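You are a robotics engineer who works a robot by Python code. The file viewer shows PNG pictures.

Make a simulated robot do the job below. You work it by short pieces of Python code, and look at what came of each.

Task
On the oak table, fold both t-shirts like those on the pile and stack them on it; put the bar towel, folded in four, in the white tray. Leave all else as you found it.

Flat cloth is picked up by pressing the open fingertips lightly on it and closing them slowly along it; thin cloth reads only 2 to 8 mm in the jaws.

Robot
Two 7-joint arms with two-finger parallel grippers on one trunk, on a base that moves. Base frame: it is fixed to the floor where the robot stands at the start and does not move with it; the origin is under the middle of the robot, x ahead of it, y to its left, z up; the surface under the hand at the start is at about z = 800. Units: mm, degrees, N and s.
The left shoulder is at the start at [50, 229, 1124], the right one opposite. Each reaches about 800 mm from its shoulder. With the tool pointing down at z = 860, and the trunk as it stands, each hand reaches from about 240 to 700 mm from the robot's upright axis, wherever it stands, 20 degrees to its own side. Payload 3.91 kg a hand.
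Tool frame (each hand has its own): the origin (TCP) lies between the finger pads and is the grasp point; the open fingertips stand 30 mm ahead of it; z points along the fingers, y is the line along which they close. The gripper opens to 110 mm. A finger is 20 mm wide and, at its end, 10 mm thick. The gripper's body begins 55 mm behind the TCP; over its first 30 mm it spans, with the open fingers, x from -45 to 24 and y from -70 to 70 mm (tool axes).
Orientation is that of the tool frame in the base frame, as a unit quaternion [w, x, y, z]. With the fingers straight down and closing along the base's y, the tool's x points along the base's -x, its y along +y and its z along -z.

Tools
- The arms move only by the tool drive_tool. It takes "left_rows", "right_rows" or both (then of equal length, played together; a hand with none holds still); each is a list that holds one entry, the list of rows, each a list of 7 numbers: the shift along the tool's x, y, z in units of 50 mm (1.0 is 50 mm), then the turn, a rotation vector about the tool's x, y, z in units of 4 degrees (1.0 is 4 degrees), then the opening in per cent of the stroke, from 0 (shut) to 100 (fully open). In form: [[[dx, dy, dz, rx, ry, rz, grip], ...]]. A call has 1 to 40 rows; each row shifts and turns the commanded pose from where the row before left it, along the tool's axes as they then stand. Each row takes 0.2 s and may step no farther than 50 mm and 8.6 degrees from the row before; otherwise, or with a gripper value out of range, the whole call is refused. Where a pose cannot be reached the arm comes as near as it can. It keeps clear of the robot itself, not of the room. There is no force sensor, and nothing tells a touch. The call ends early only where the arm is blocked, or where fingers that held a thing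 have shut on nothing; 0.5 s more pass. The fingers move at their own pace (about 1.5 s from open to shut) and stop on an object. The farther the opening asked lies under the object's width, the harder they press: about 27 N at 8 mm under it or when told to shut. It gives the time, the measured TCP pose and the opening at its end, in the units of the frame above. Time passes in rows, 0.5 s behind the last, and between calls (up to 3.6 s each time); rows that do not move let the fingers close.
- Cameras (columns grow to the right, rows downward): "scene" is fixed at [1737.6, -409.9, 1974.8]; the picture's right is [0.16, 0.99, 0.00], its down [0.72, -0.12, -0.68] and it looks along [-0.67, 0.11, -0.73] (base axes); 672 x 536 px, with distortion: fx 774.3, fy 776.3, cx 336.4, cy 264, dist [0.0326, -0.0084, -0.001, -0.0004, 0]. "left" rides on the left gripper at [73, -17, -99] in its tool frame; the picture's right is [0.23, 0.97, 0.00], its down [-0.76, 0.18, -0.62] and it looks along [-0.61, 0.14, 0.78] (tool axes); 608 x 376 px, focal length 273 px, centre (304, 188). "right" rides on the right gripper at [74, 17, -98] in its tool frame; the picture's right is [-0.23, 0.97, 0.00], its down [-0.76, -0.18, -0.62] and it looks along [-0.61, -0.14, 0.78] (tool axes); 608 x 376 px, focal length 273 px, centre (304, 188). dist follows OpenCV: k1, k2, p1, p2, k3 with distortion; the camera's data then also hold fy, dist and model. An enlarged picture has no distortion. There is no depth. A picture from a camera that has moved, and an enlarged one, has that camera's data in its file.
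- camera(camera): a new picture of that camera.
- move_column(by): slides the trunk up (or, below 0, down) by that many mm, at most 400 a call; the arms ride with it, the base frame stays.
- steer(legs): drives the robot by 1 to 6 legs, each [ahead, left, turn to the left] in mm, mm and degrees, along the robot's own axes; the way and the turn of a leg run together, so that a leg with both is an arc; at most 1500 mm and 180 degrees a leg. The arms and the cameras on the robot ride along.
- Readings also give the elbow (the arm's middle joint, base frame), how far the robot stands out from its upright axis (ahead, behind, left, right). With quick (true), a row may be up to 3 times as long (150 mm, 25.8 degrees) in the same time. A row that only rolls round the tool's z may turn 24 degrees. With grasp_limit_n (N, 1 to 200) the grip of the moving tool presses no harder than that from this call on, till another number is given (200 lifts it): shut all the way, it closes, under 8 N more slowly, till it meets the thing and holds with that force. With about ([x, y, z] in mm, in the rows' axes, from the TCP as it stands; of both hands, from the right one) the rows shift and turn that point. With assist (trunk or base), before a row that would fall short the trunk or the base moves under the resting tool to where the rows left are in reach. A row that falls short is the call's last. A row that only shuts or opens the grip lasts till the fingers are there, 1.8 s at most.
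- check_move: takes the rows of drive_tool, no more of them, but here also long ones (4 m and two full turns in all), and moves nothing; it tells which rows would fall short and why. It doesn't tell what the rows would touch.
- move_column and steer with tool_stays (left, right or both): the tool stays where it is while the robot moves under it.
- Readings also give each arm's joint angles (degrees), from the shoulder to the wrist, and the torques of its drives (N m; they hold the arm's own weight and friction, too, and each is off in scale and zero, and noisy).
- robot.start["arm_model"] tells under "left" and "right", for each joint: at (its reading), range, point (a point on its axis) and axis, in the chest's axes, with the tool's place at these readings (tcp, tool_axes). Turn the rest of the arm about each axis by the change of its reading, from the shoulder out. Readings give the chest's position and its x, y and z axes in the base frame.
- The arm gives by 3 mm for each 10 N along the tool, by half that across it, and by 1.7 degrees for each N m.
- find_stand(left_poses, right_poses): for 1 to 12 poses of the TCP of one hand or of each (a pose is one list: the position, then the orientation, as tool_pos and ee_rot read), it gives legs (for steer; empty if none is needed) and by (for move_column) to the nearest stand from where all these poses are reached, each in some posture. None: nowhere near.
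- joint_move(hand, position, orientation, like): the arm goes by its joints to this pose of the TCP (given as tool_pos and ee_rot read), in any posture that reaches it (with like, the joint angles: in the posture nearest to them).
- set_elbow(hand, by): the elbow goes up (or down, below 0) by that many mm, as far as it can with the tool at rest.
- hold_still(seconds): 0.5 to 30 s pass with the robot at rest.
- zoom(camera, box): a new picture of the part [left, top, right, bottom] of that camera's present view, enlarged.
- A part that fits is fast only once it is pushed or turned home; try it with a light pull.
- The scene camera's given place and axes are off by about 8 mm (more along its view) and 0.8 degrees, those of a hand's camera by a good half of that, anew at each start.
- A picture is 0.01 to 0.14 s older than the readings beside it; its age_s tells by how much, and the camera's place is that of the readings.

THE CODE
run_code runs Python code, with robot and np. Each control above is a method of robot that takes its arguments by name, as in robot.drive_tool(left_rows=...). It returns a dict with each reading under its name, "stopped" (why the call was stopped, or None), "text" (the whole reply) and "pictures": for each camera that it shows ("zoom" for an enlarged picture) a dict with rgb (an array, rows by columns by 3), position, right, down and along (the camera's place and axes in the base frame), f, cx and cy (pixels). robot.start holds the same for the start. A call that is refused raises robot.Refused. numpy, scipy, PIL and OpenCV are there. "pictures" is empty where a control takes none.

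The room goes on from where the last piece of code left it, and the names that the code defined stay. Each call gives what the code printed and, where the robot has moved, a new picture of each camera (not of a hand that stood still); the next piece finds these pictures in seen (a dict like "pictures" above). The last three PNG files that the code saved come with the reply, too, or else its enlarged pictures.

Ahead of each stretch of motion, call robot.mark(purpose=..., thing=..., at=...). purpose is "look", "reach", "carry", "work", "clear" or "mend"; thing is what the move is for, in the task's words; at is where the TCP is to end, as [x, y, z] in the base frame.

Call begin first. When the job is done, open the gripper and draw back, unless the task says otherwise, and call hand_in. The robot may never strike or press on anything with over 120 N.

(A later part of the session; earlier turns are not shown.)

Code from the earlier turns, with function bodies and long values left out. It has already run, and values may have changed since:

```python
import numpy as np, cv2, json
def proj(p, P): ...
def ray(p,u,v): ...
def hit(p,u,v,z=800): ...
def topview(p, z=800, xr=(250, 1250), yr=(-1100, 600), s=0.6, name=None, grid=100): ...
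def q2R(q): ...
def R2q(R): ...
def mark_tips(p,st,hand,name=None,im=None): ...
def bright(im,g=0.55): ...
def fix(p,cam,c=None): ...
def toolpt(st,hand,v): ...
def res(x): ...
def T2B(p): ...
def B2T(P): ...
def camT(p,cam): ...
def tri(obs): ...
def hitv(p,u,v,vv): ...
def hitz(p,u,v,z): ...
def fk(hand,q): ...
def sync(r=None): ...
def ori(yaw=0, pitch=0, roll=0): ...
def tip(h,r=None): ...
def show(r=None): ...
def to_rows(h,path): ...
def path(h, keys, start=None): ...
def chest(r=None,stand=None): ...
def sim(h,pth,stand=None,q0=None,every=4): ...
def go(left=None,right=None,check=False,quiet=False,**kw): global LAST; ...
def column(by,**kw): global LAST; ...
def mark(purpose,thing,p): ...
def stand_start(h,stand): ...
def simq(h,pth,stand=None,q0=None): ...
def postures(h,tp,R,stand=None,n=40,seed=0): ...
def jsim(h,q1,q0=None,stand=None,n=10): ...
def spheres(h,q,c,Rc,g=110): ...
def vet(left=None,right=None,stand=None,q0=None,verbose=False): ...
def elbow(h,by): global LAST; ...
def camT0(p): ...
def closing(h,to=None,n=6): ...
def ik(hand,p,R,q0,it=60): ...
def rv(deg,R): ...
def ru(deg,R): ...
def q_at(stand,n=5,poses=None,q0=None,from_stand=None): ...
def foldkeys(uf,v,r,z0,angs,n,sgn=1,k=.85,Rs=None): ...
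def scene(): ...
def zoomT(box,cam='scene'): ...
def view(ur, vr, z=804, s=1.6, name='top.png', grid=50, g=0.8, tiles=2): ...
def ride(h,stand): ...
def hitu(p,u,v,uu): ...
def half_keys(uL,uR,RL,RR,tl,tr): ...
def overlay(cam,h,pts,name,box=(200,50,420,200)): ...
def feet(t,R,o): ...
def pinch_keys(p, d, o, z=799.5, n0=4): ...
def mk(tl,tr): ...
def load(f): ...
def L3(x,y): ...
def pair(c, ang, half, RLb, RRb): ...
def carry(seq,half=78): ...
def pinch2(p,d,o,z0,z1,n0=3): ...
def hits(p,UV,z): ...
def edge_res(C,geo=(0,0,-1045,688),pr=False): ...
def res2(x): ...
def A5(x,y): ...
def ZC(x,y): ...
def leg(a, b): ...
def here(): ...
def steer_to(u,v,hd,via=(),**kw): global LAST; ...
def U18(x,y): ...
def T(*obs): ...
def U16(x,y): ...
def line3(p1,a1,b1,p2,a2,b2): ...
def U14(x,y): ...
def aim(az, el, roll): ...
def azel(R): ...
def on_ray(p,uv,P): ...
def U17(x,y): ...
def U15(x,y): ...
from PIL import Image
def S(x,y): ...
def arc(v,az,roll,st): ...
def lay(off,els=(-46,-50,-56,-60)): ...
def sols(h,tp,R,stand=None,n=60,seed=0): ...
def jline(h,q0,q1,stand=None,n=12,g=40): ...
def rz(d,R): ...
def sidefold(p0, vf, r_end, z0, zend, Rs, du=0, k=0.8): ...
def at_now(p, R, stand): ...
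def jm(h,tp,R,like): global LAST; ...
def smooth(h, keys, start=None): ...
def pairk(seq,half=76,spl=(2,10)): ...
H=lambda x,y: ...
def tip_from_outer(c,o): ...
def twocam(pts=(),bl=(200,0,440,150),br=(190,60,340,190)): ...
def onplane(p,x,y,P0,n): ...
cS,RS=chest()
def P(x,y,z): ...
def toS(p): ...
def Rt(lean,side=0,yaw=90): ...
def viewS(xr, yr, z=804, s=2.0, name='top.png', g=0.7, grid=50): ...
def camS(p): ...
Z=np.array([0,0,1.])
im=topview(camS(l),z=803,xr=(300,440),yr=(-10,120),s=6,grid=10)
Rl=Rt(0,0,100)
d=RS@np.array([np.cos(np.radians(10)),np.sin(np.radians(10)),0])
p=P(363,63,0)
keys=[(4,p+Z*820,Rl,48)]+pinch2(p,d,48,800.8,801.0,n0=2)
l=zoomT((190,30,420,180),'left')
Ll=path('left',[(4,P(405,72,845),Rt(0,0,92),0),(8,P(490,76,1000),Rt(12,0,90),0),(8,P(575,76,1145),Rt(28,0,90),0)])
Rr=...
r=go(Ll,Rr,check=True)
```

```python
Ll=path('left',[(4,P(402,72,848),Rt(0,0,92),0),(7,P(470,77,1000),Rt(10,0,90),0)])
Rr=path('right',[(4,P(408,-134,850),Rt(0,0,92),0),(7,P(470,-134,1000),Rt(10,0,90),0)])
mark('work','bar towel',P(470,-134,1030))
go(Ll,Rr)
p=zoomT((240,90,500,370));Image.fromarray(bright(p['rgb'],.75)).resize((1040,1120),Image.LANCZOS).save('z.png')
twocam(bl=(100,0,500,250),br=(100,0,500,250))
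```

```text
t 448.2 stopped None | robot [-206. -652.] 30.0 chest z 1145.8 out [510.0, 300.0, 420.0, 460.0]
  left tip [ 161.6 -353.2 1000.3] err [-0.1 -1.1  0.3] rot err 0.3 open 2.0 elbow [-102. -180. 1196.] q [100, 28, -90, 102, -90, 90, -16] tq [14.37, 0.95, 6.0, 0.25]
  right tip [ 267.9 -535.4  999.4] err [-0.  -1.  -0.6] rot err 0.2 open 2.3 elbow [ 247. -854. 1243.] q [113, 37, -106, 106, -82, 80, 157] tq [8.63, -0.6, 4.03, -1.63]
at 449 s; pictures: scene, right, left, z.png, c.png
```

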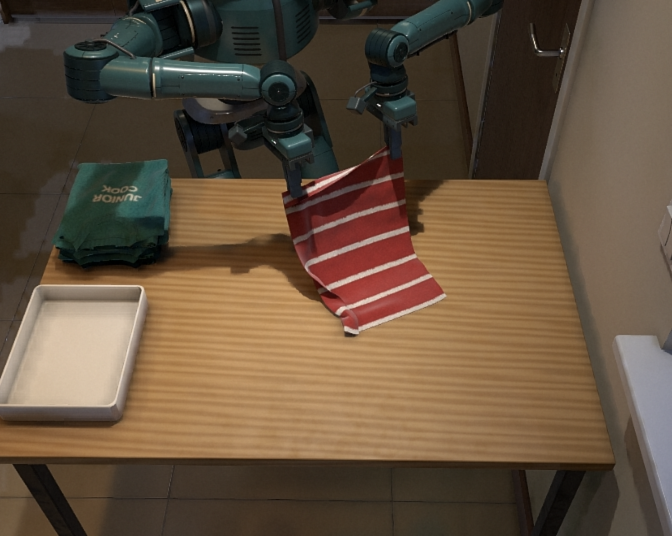

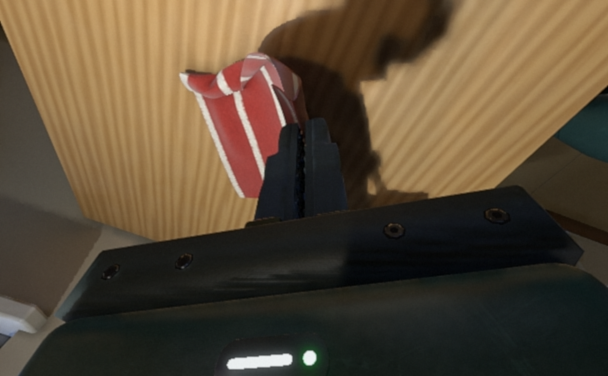

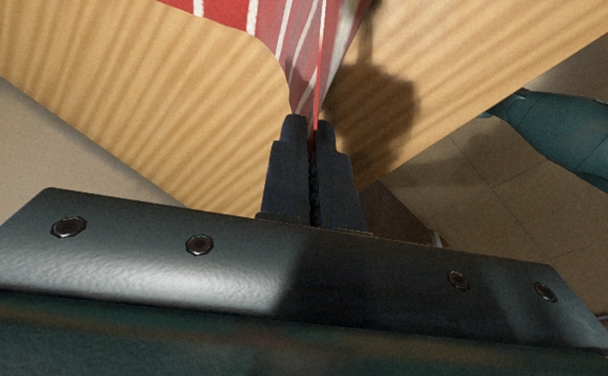

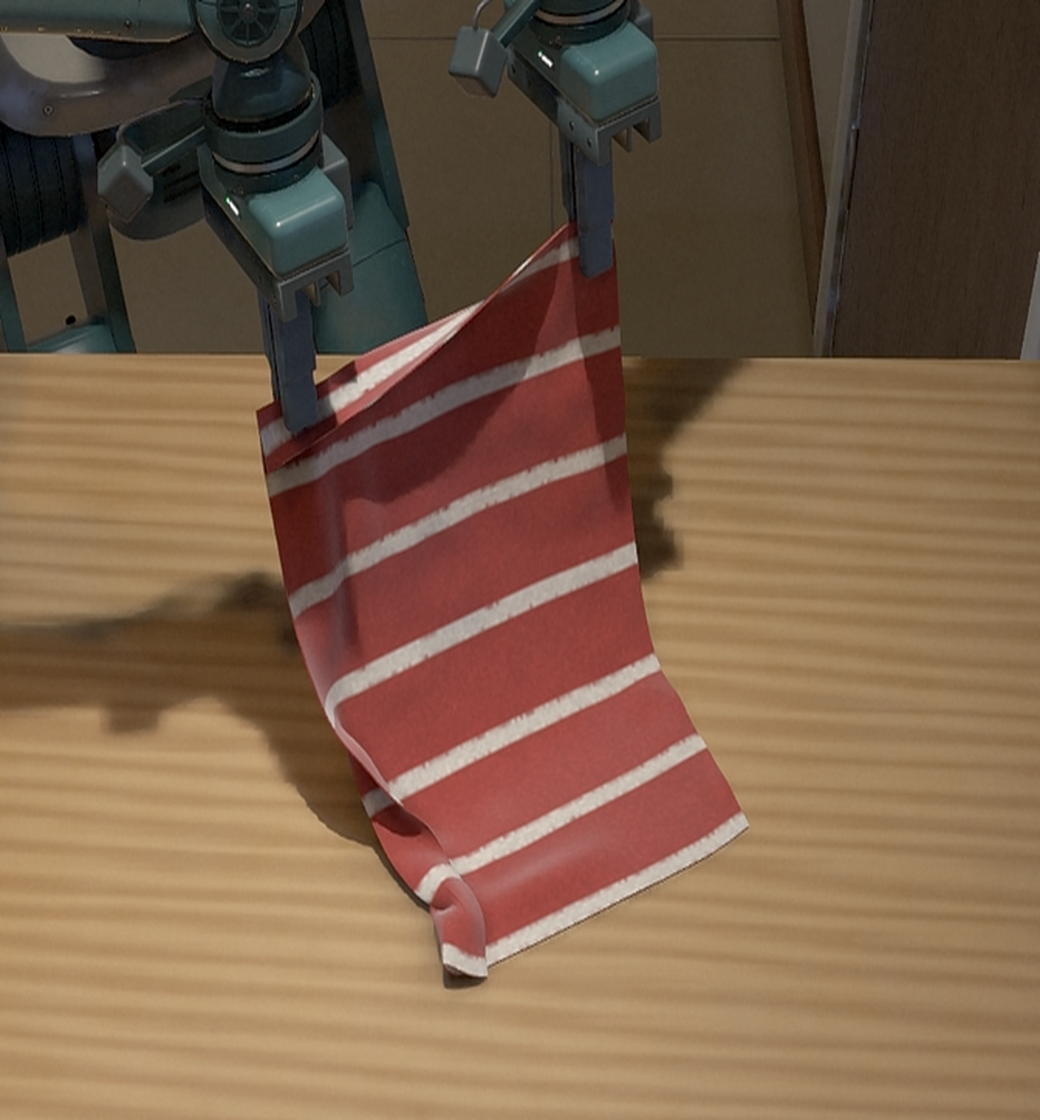

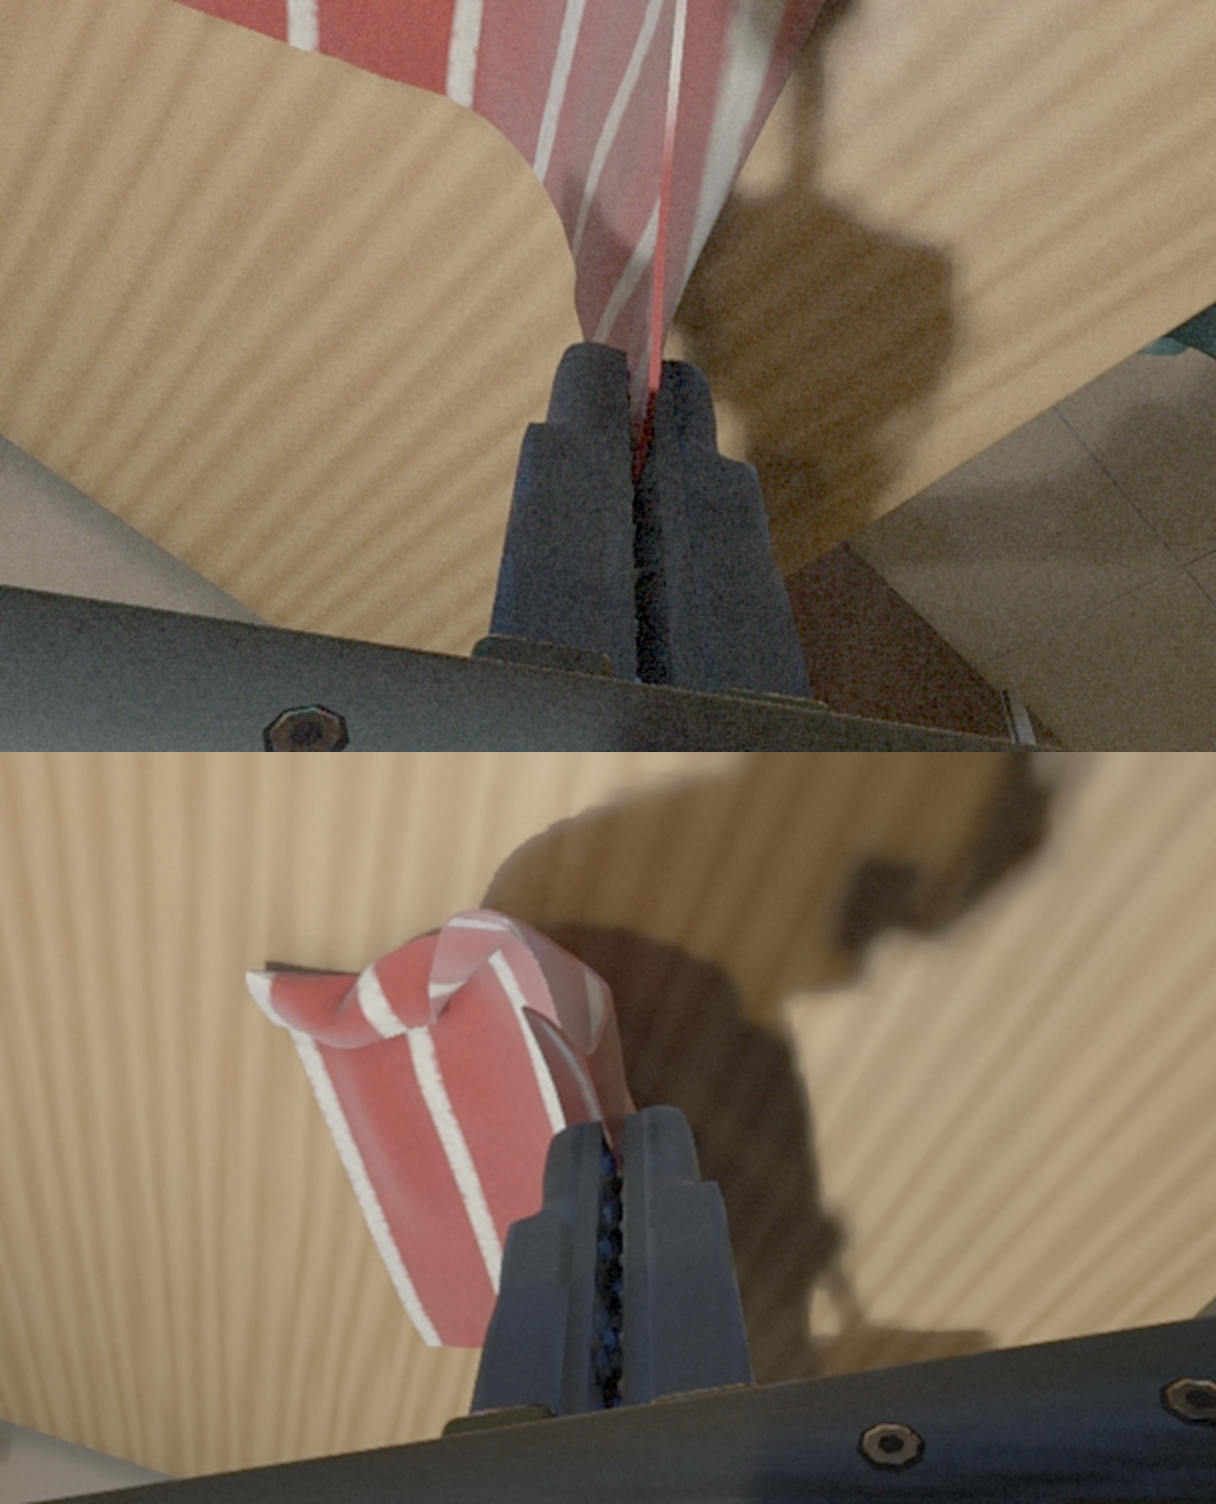

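```python
Ll=path('left',[(5,P(530,78,1090),Rt(19,0,90),0),(6,P(575,78,1168),Rt(28,0,90),0)])
Rr=path('right',[(5,P(530,-134,1082),Rt(19,0,90),0),(6,P(575,-134,1154),Rt(28,0,90),0)])
q=vet(Ll,Rr)
mark('work','bar towel',P(561,-134,1180))
go(Ll,Rr)
p=zoomT((240,60,500,370));Image.fromarray(bright(p['rgb'],.75)).resize((1040,1240),Image.LANCZOS).save('z.png')
twocam(bl=(100,0,500,250),br=(100,0,500,250))
```

```text
ik err L/R [0.2 0.2] | clear hands 72@0 wall 149@0 handle/sill 197 table 284 | joint margin [25. 18.]
  end q [117.  21. -90.  79. -91.  90. -32.] [ 133.   27. -116.   85.  -74.   72.  143.] elbows [ -96. -220. 1281.] [ 200. -826. 1334.]
t 451.4 stopped None | robot [-206. -652.] 30.0 chest z 1149.7 out [590.0, 300.0, 390.0, 440.0]
  left tip [ 251.4 -298.5 1168.2] err [-0.5 -0.1  0.2] rot err 0.2 open 2.0 elbow [ -90. -215. 1268.] q [113, 21, -84, 80, -95, 93, -32] tq [15.16, 1.57, 5.59, -0.53]
  right tip [ 358.1 -482.5 1153.7] err [-0.6 -0.9 -0.3] rot err 0.3 open 2.3 elbow [ 228. -828. 1293.] q [122, 30, -100, 86, -86, 82, 145] tq [9.73, 0.65, 3.72, -2.89]
at 453 s; pictures: scene, right, left, z.png, c.png
```

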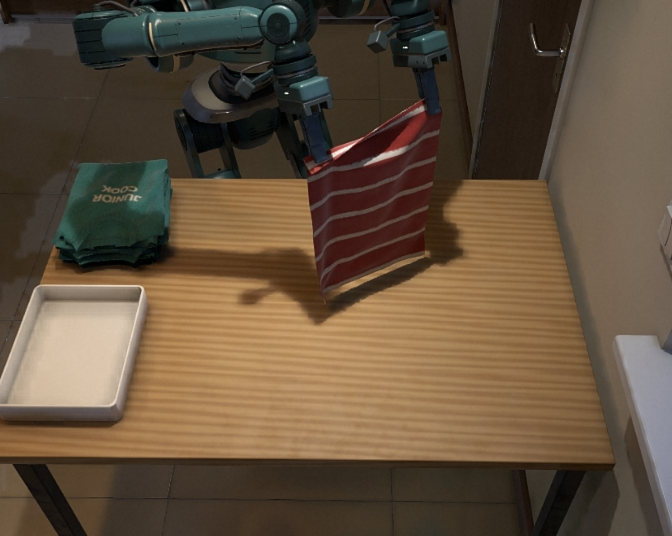

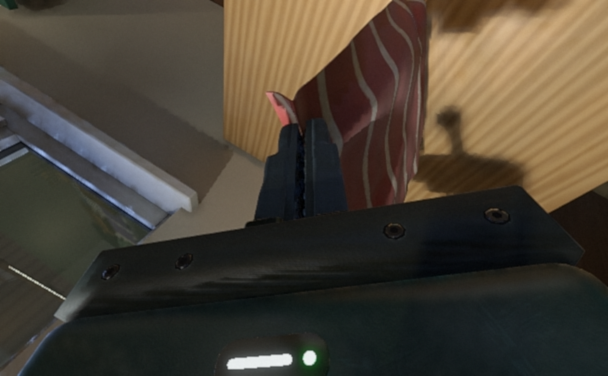

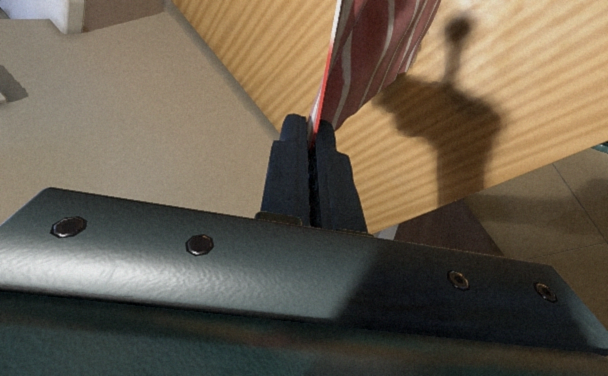

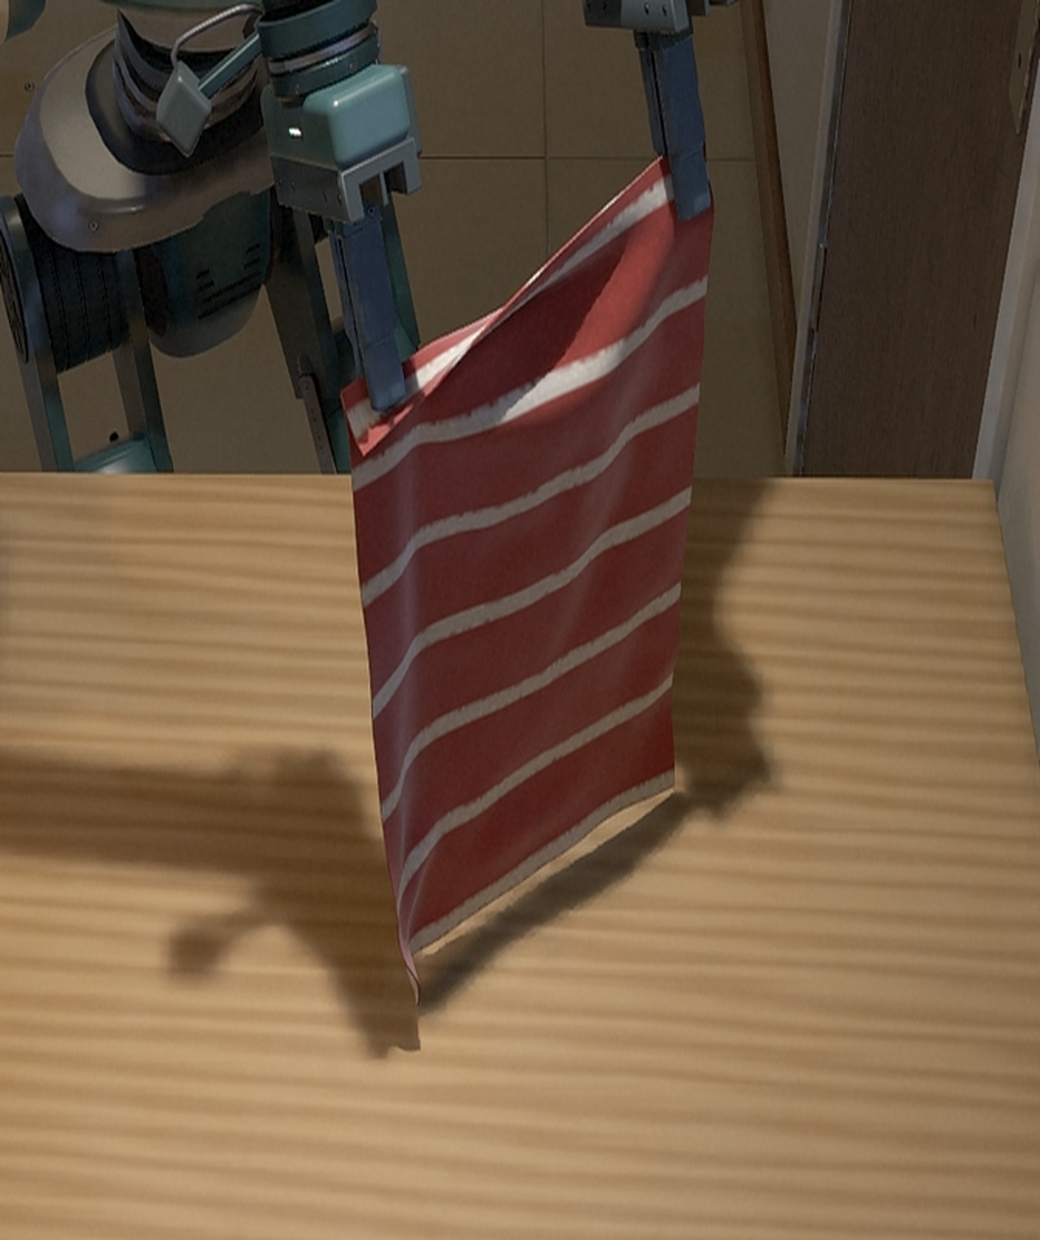

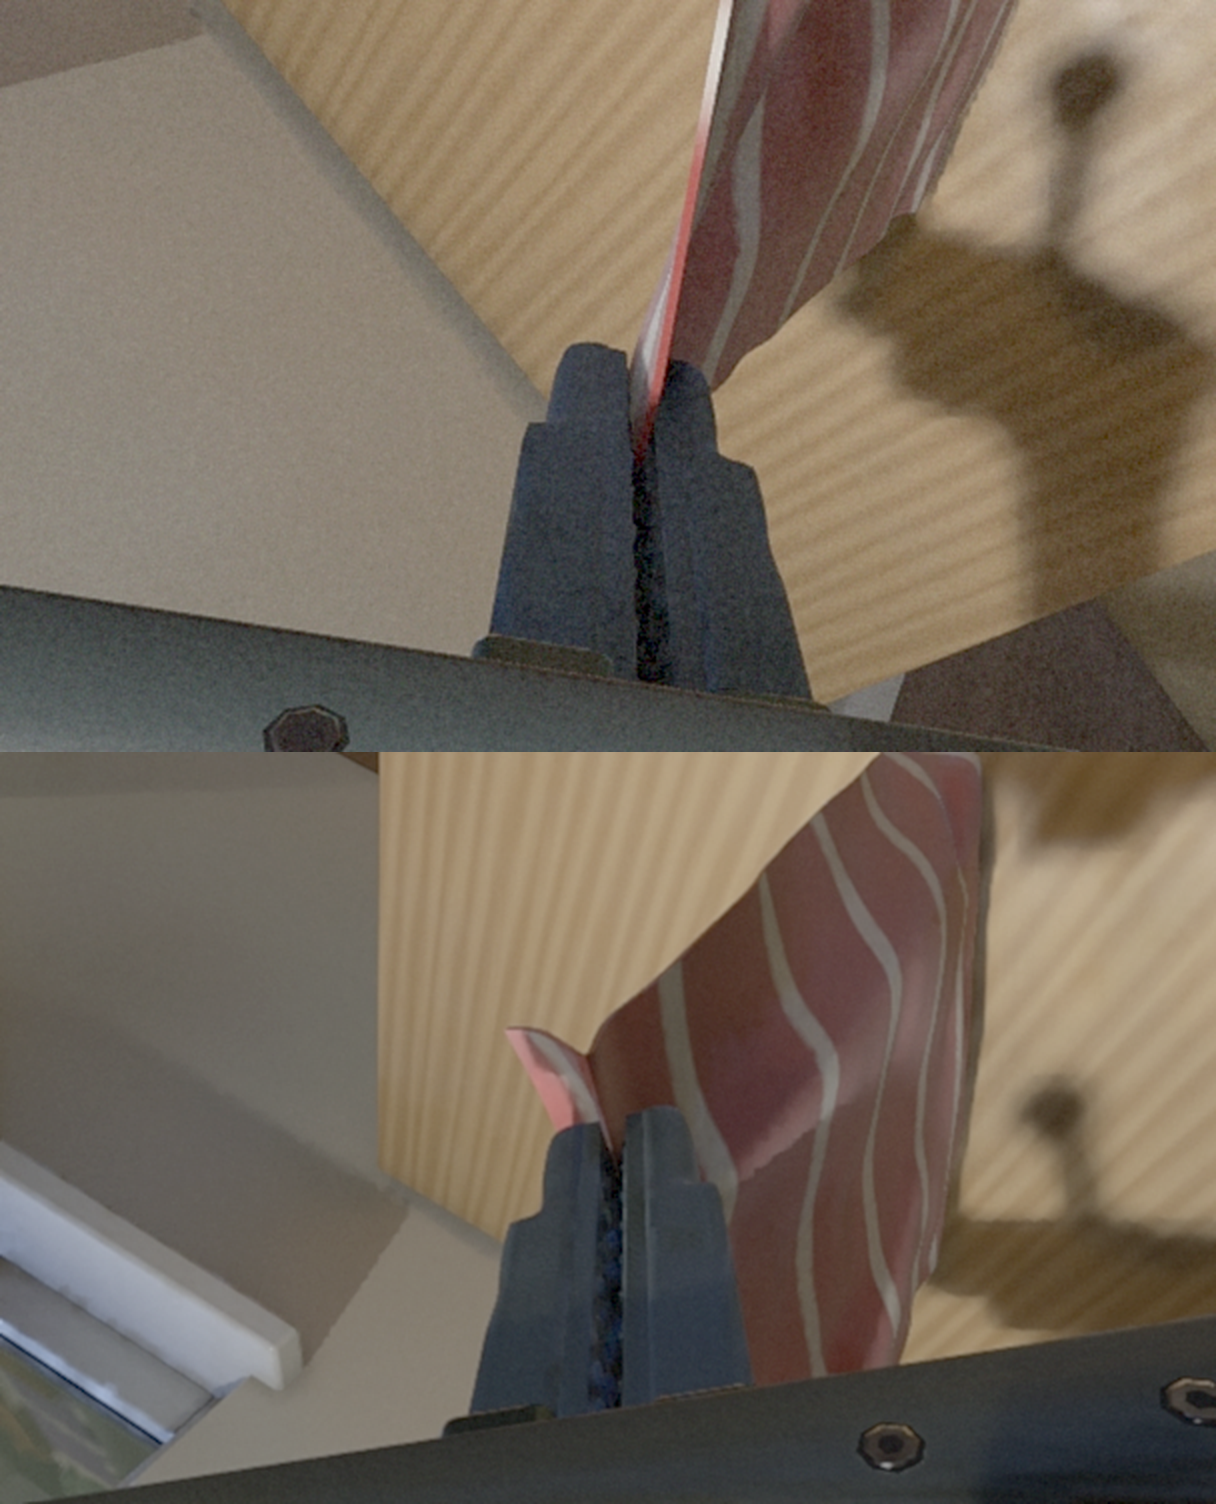

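```python
ps=zoomT((300,225,450,335));Image.fromarray(bright(ps['rgb'],.65)).resize((1344,1072),Image.LANCZOS).save('z.png');print(ps['rgb'].shape)
pr=zoomT((330,0,480,210),'right');Image.fromarray(bright(pr['rgb'],.6)).resize((1216,752),Image.LANCZOS).save('r.png');print(pr['rgb'].shape)
pl=zoomT((330,0,480,120),'left');Image.fromarray(bright(pl['rgb'],.6)).resize((1216,752),Image.LANCZOS).save('l.png')
```

```text
(538, 672, 3)
(376, 608, 3)
at 454 s; pictures: z.png, r.png, l.png
```

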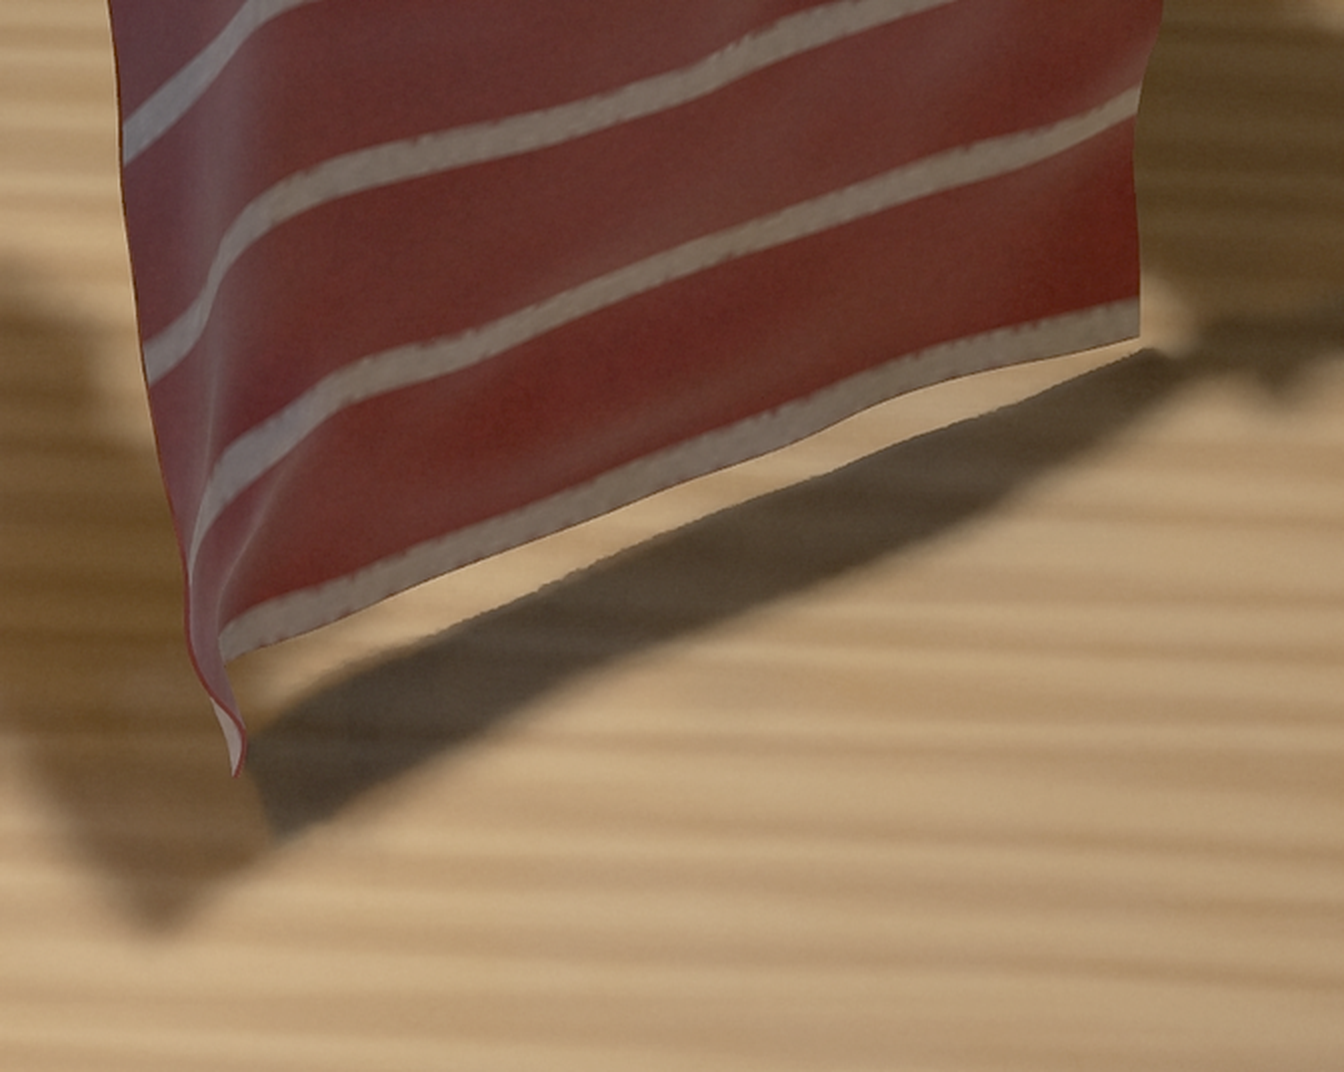

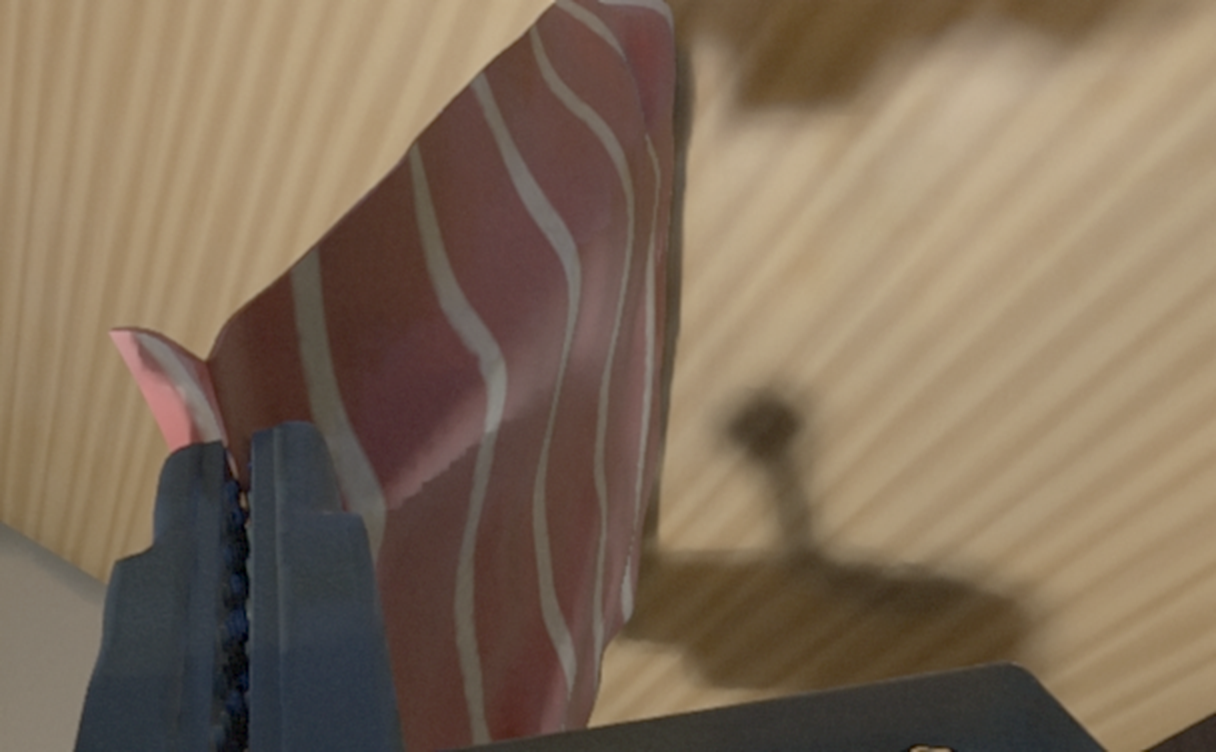

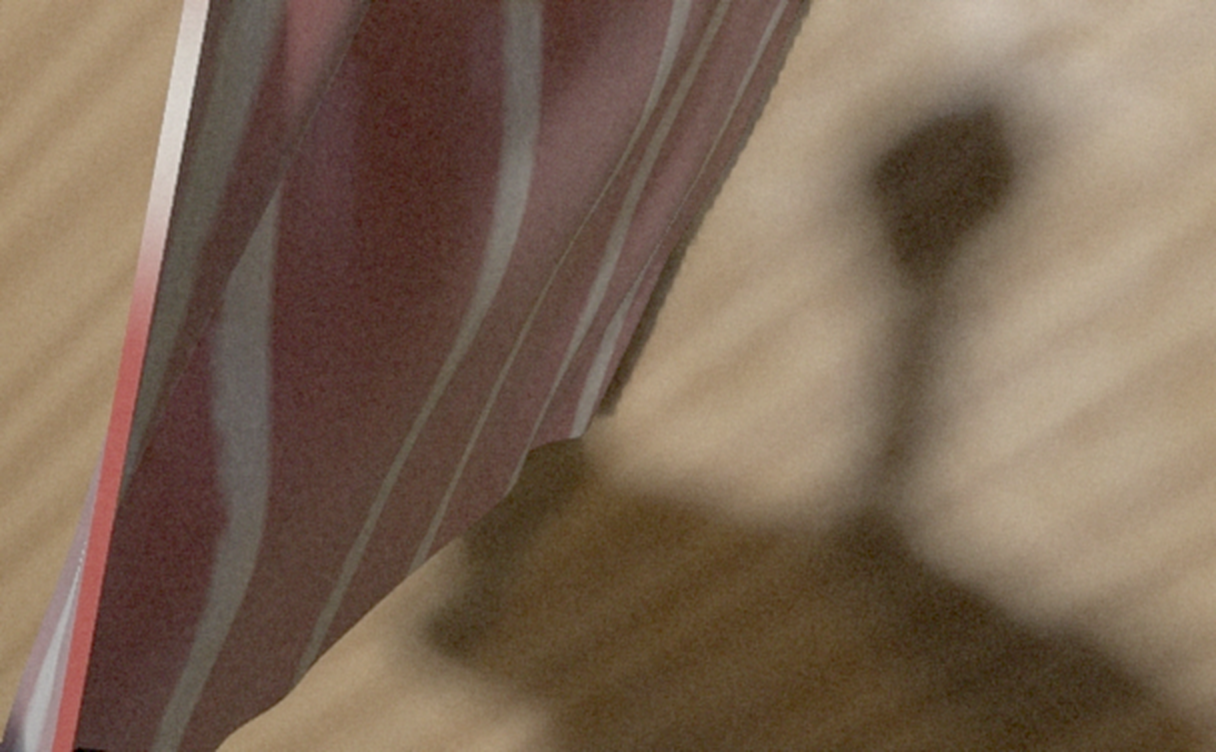

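```python
def tri(obs):
    A=np.zeros((3,3));b=np.zeros(3)
    for p,u,v in obs:
        d=ray(p,u,v);d=d/np.linalg.norm(d);M=np.eye(3)-np.outer(d,d);A+=M;b+=M@np.asarray(p['position'])
    X=np.linalg.solve(A,b);res=[np.linalg.norm(np.cross(X-p['position'],ray(p,u,v)/np.linalg.norm(ray(p,u,v)))) for p,u,v in obs]
    return toS(X).round(0),np.round(res,1)
print('A2',tri([(ps,570,169),(pr,314,309),(pl,290,218)]))
print('bend',tri([(ps,113,332),(pr,335,8)]))
for z in (820,830,840): print(z,'A1',toS(hit(ps,118,389,z)).round(0),'bend',toS(hit(ps,113,332,z)).round(0),'A2',toS(hit(ps,570,169,z)).round(0))
```

```text
A2 (array([582., 102., 841.]), array([20.6, 27.1,  9.7]))
bend (array([ 572., -131.,  825.]), array([0.3, 0.3]))
820 A1 [ 597. -142.  820.] bend [ 569. -129.  820.] A2 [586.  94. 820.]
830 A1 [ 604. -146.  830.] bend [ 576. -133.  830.] A2 [593.  88. 830.]
840 A1 [ 612. -150.  840.] bend [ 584. -137.  840.] A2 [601.  82. 840.]
at 454 s; pictures: none, as the robot has not moved
```

```python
Ll=path('left',[(4,P(590,44,1152),Rt(28,0,90),0),(7,P(584,112,1137),Rt(27,0,90),0),(6,P(532,128,1076),Rt(20,0,90),0)])
Rr=path('right',[(4,P(590,-168,1129),Rt(28,0,90),0),(7,P(584,-100,1115),Rt(27,0,90),0),(6,P(532,-84,1060),Rt(20,0,90),0)])
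q=vet(Ll,Rr)
r=go(Ll,Rr,check=True)
if 'every row' in r['text']:
    mark('work','bar towel',P(522,-84,1088))
    go(Ll,Rr)
    p=zoomT((280,150,500,360));Image.fromarray(bright(p['rgb'],.7)).resize((1344,1072),Image.LANCZOS).save('z.png')
    viewS((450,700),(-180,200),s=3)
```

```text
ik err L/R [0.2 0.2] | clear hands 73@5 wall 135@16 handle/sill 202 table 317 | joint margin [25. 18.]
  end q [109.  33. -91.  96. -91.  89. -28.] [ 128.   22. -120.   93.  -73.   67.  154.] elbows [-135. -170. 1236.] [ 208. -792. 1323.]
max step 17.2 mm 1.2 deg
every row is in reach
t 458.0 stopped None | robot [-206. -652.] 30.0 chest z 1149.2 out [560.0, 300.0, 450.0, 410.0]
  left tip [ 189.9 -277.5 1075.4] err [ 0.3 -0.7 -0.6] rot err 0.2 open 2.0 elbow [-131. -168. 1222.] q [105, 33, -86, 96, -94, 92, -28] tq [14.31, 0.09, 6.35, -0.54]
  right tip [ 296.2 -461.2 1060.2] err [-0.2 -1.2  0.2] rot err 0.2 open 2.3 elbow [ 239. -801. 1268.] q [115, 26, -102, 94, -86, 80, 156] tq [9.07, 0.2, 4.17, -2.58]
at 459 s; pictures: scene, right, left, z.png, top.png
```

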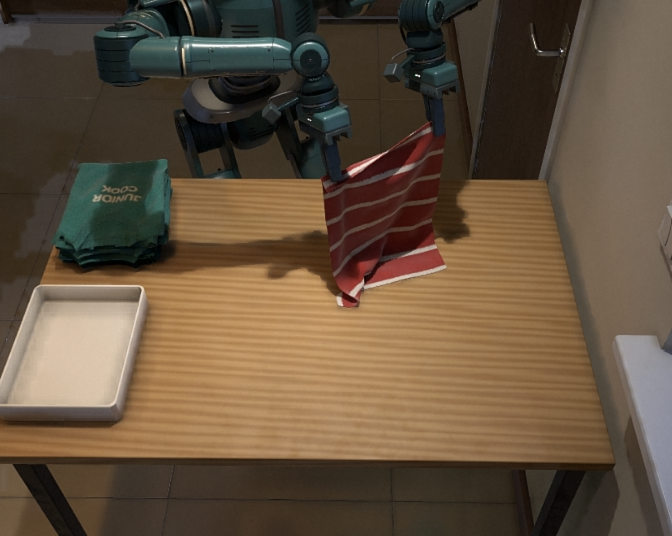

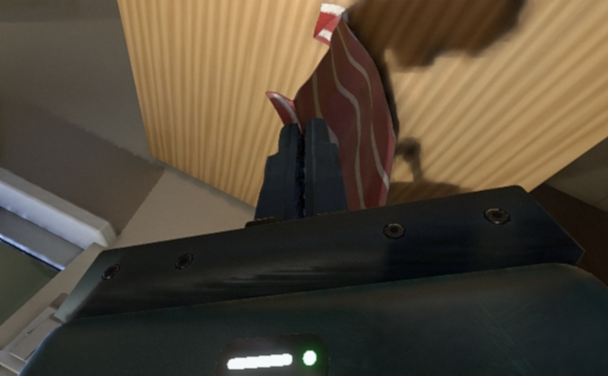

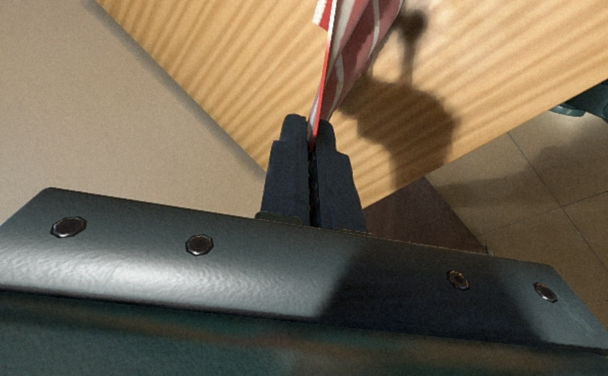

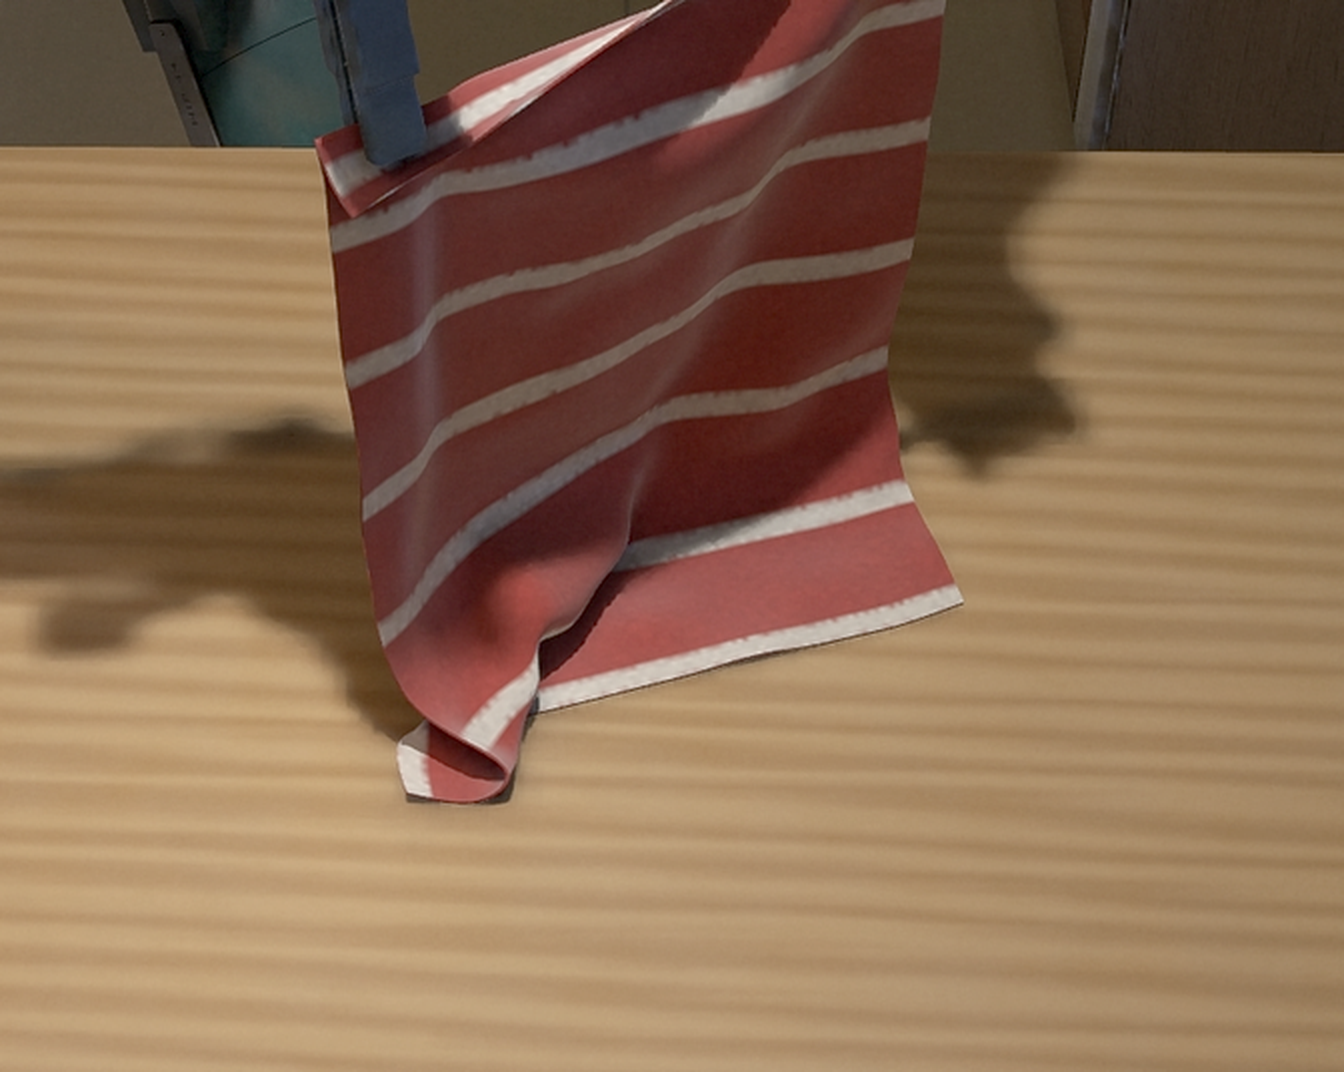

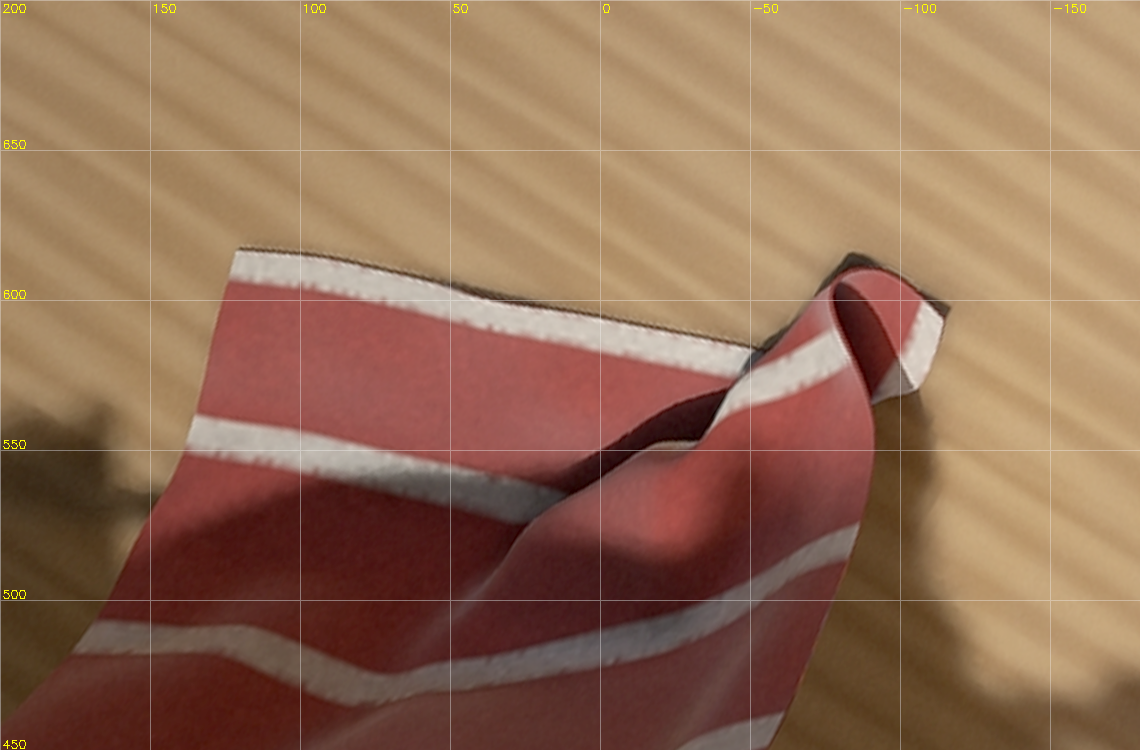

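```python
def pairS(keys,w=212,dz=14,dx=0):
    L=path('left',[(n,P(x,y+w/2,z),Rt(l,0,90),g) for n,x,y,z,l,g in keys])
    R=path('right',[(n,P(x+dx,y-w/2,z-dz),Rt(l,0,90),g) for n,x,y,z,l,g in keys])
    return L,R
Ll,Rr=pairS([(5,470,0,1160,20,0),(7,365,-42,1166,14,0),(3,352,-46,1152,14,0),(5,392,-34,1112,16,0),(8,485,0,1052,22,0)])
q=vet(Ll,Rr)
r=go(Ll,Rr,check=True)
```

```text
ik err L/R [0.2 0.2] | clear hands 74@0 wall 139@0 handle/sill 218 table 292 | joint margin [25.  7.]
  end q [ 123.   32. -110.  109.  -85.   74.  -16.] [ 129.   30. -118.  110.  -82.   67.  165.] elbows [-153. -187. 1294.] [ 216. -835. 1315.]
max step 26.9 mm 0.9 deg
every row is in reach
at 459 s; pictures: scene
```

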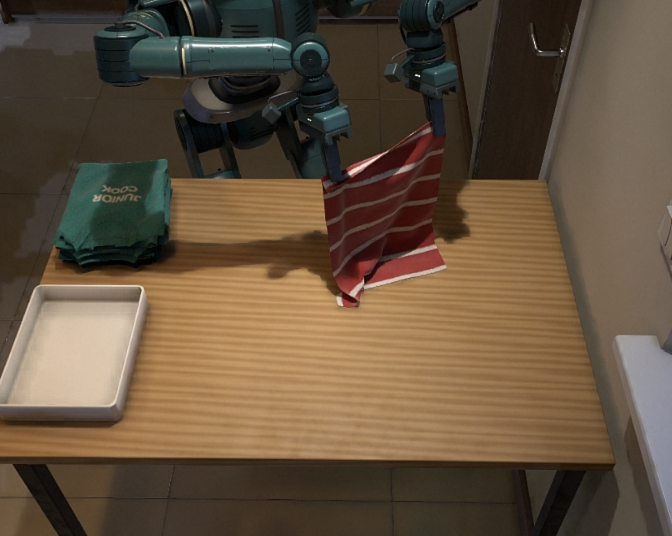

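```python
Ll,Rr=pairS([(6,480,2,1158,18,0),(9,368,-46,1164,10,0)])
mark('mend','bar towel',P(363,-152,1180))
go(Ll,Rr)
ps=zoomT((230,120,420,290));Image.fromarray(bright(ps['rgb'],.65)).resize((1344,1072),Image.LANCZOS).save('z.png')
twocam(bl=(100,0,500,250),br=(100,0,500,250))
```

```text
t 462.5 stopped None | robot [-206. -652.] 30.0 chest z 1150.6 out [410.0, 300.0, 410.0, 490.0]
  left tip [  81.9 -418.5 1163.8] err [-0.3 -0.4 -0.2] rot err 0.3 open 2.0 elbow [-126. -206. 1302.] q [121, 26, -80, 106, -66, 102, -6] tq [10.88, 1.31, 5.02, -1.77]
  right tip [ 189.2 -603.  1150.4] err [ 0.3 -1.7  0.4] rot err 0.3 open 2.3 elbow [ 209. -911. 1304.] q [131, 44, -94, 115, -62, 97, 162] tq [6.15, -1.46, 3.22, -3.53]
at 464 s; pictures: scene, right, left, z.png, c.png
```

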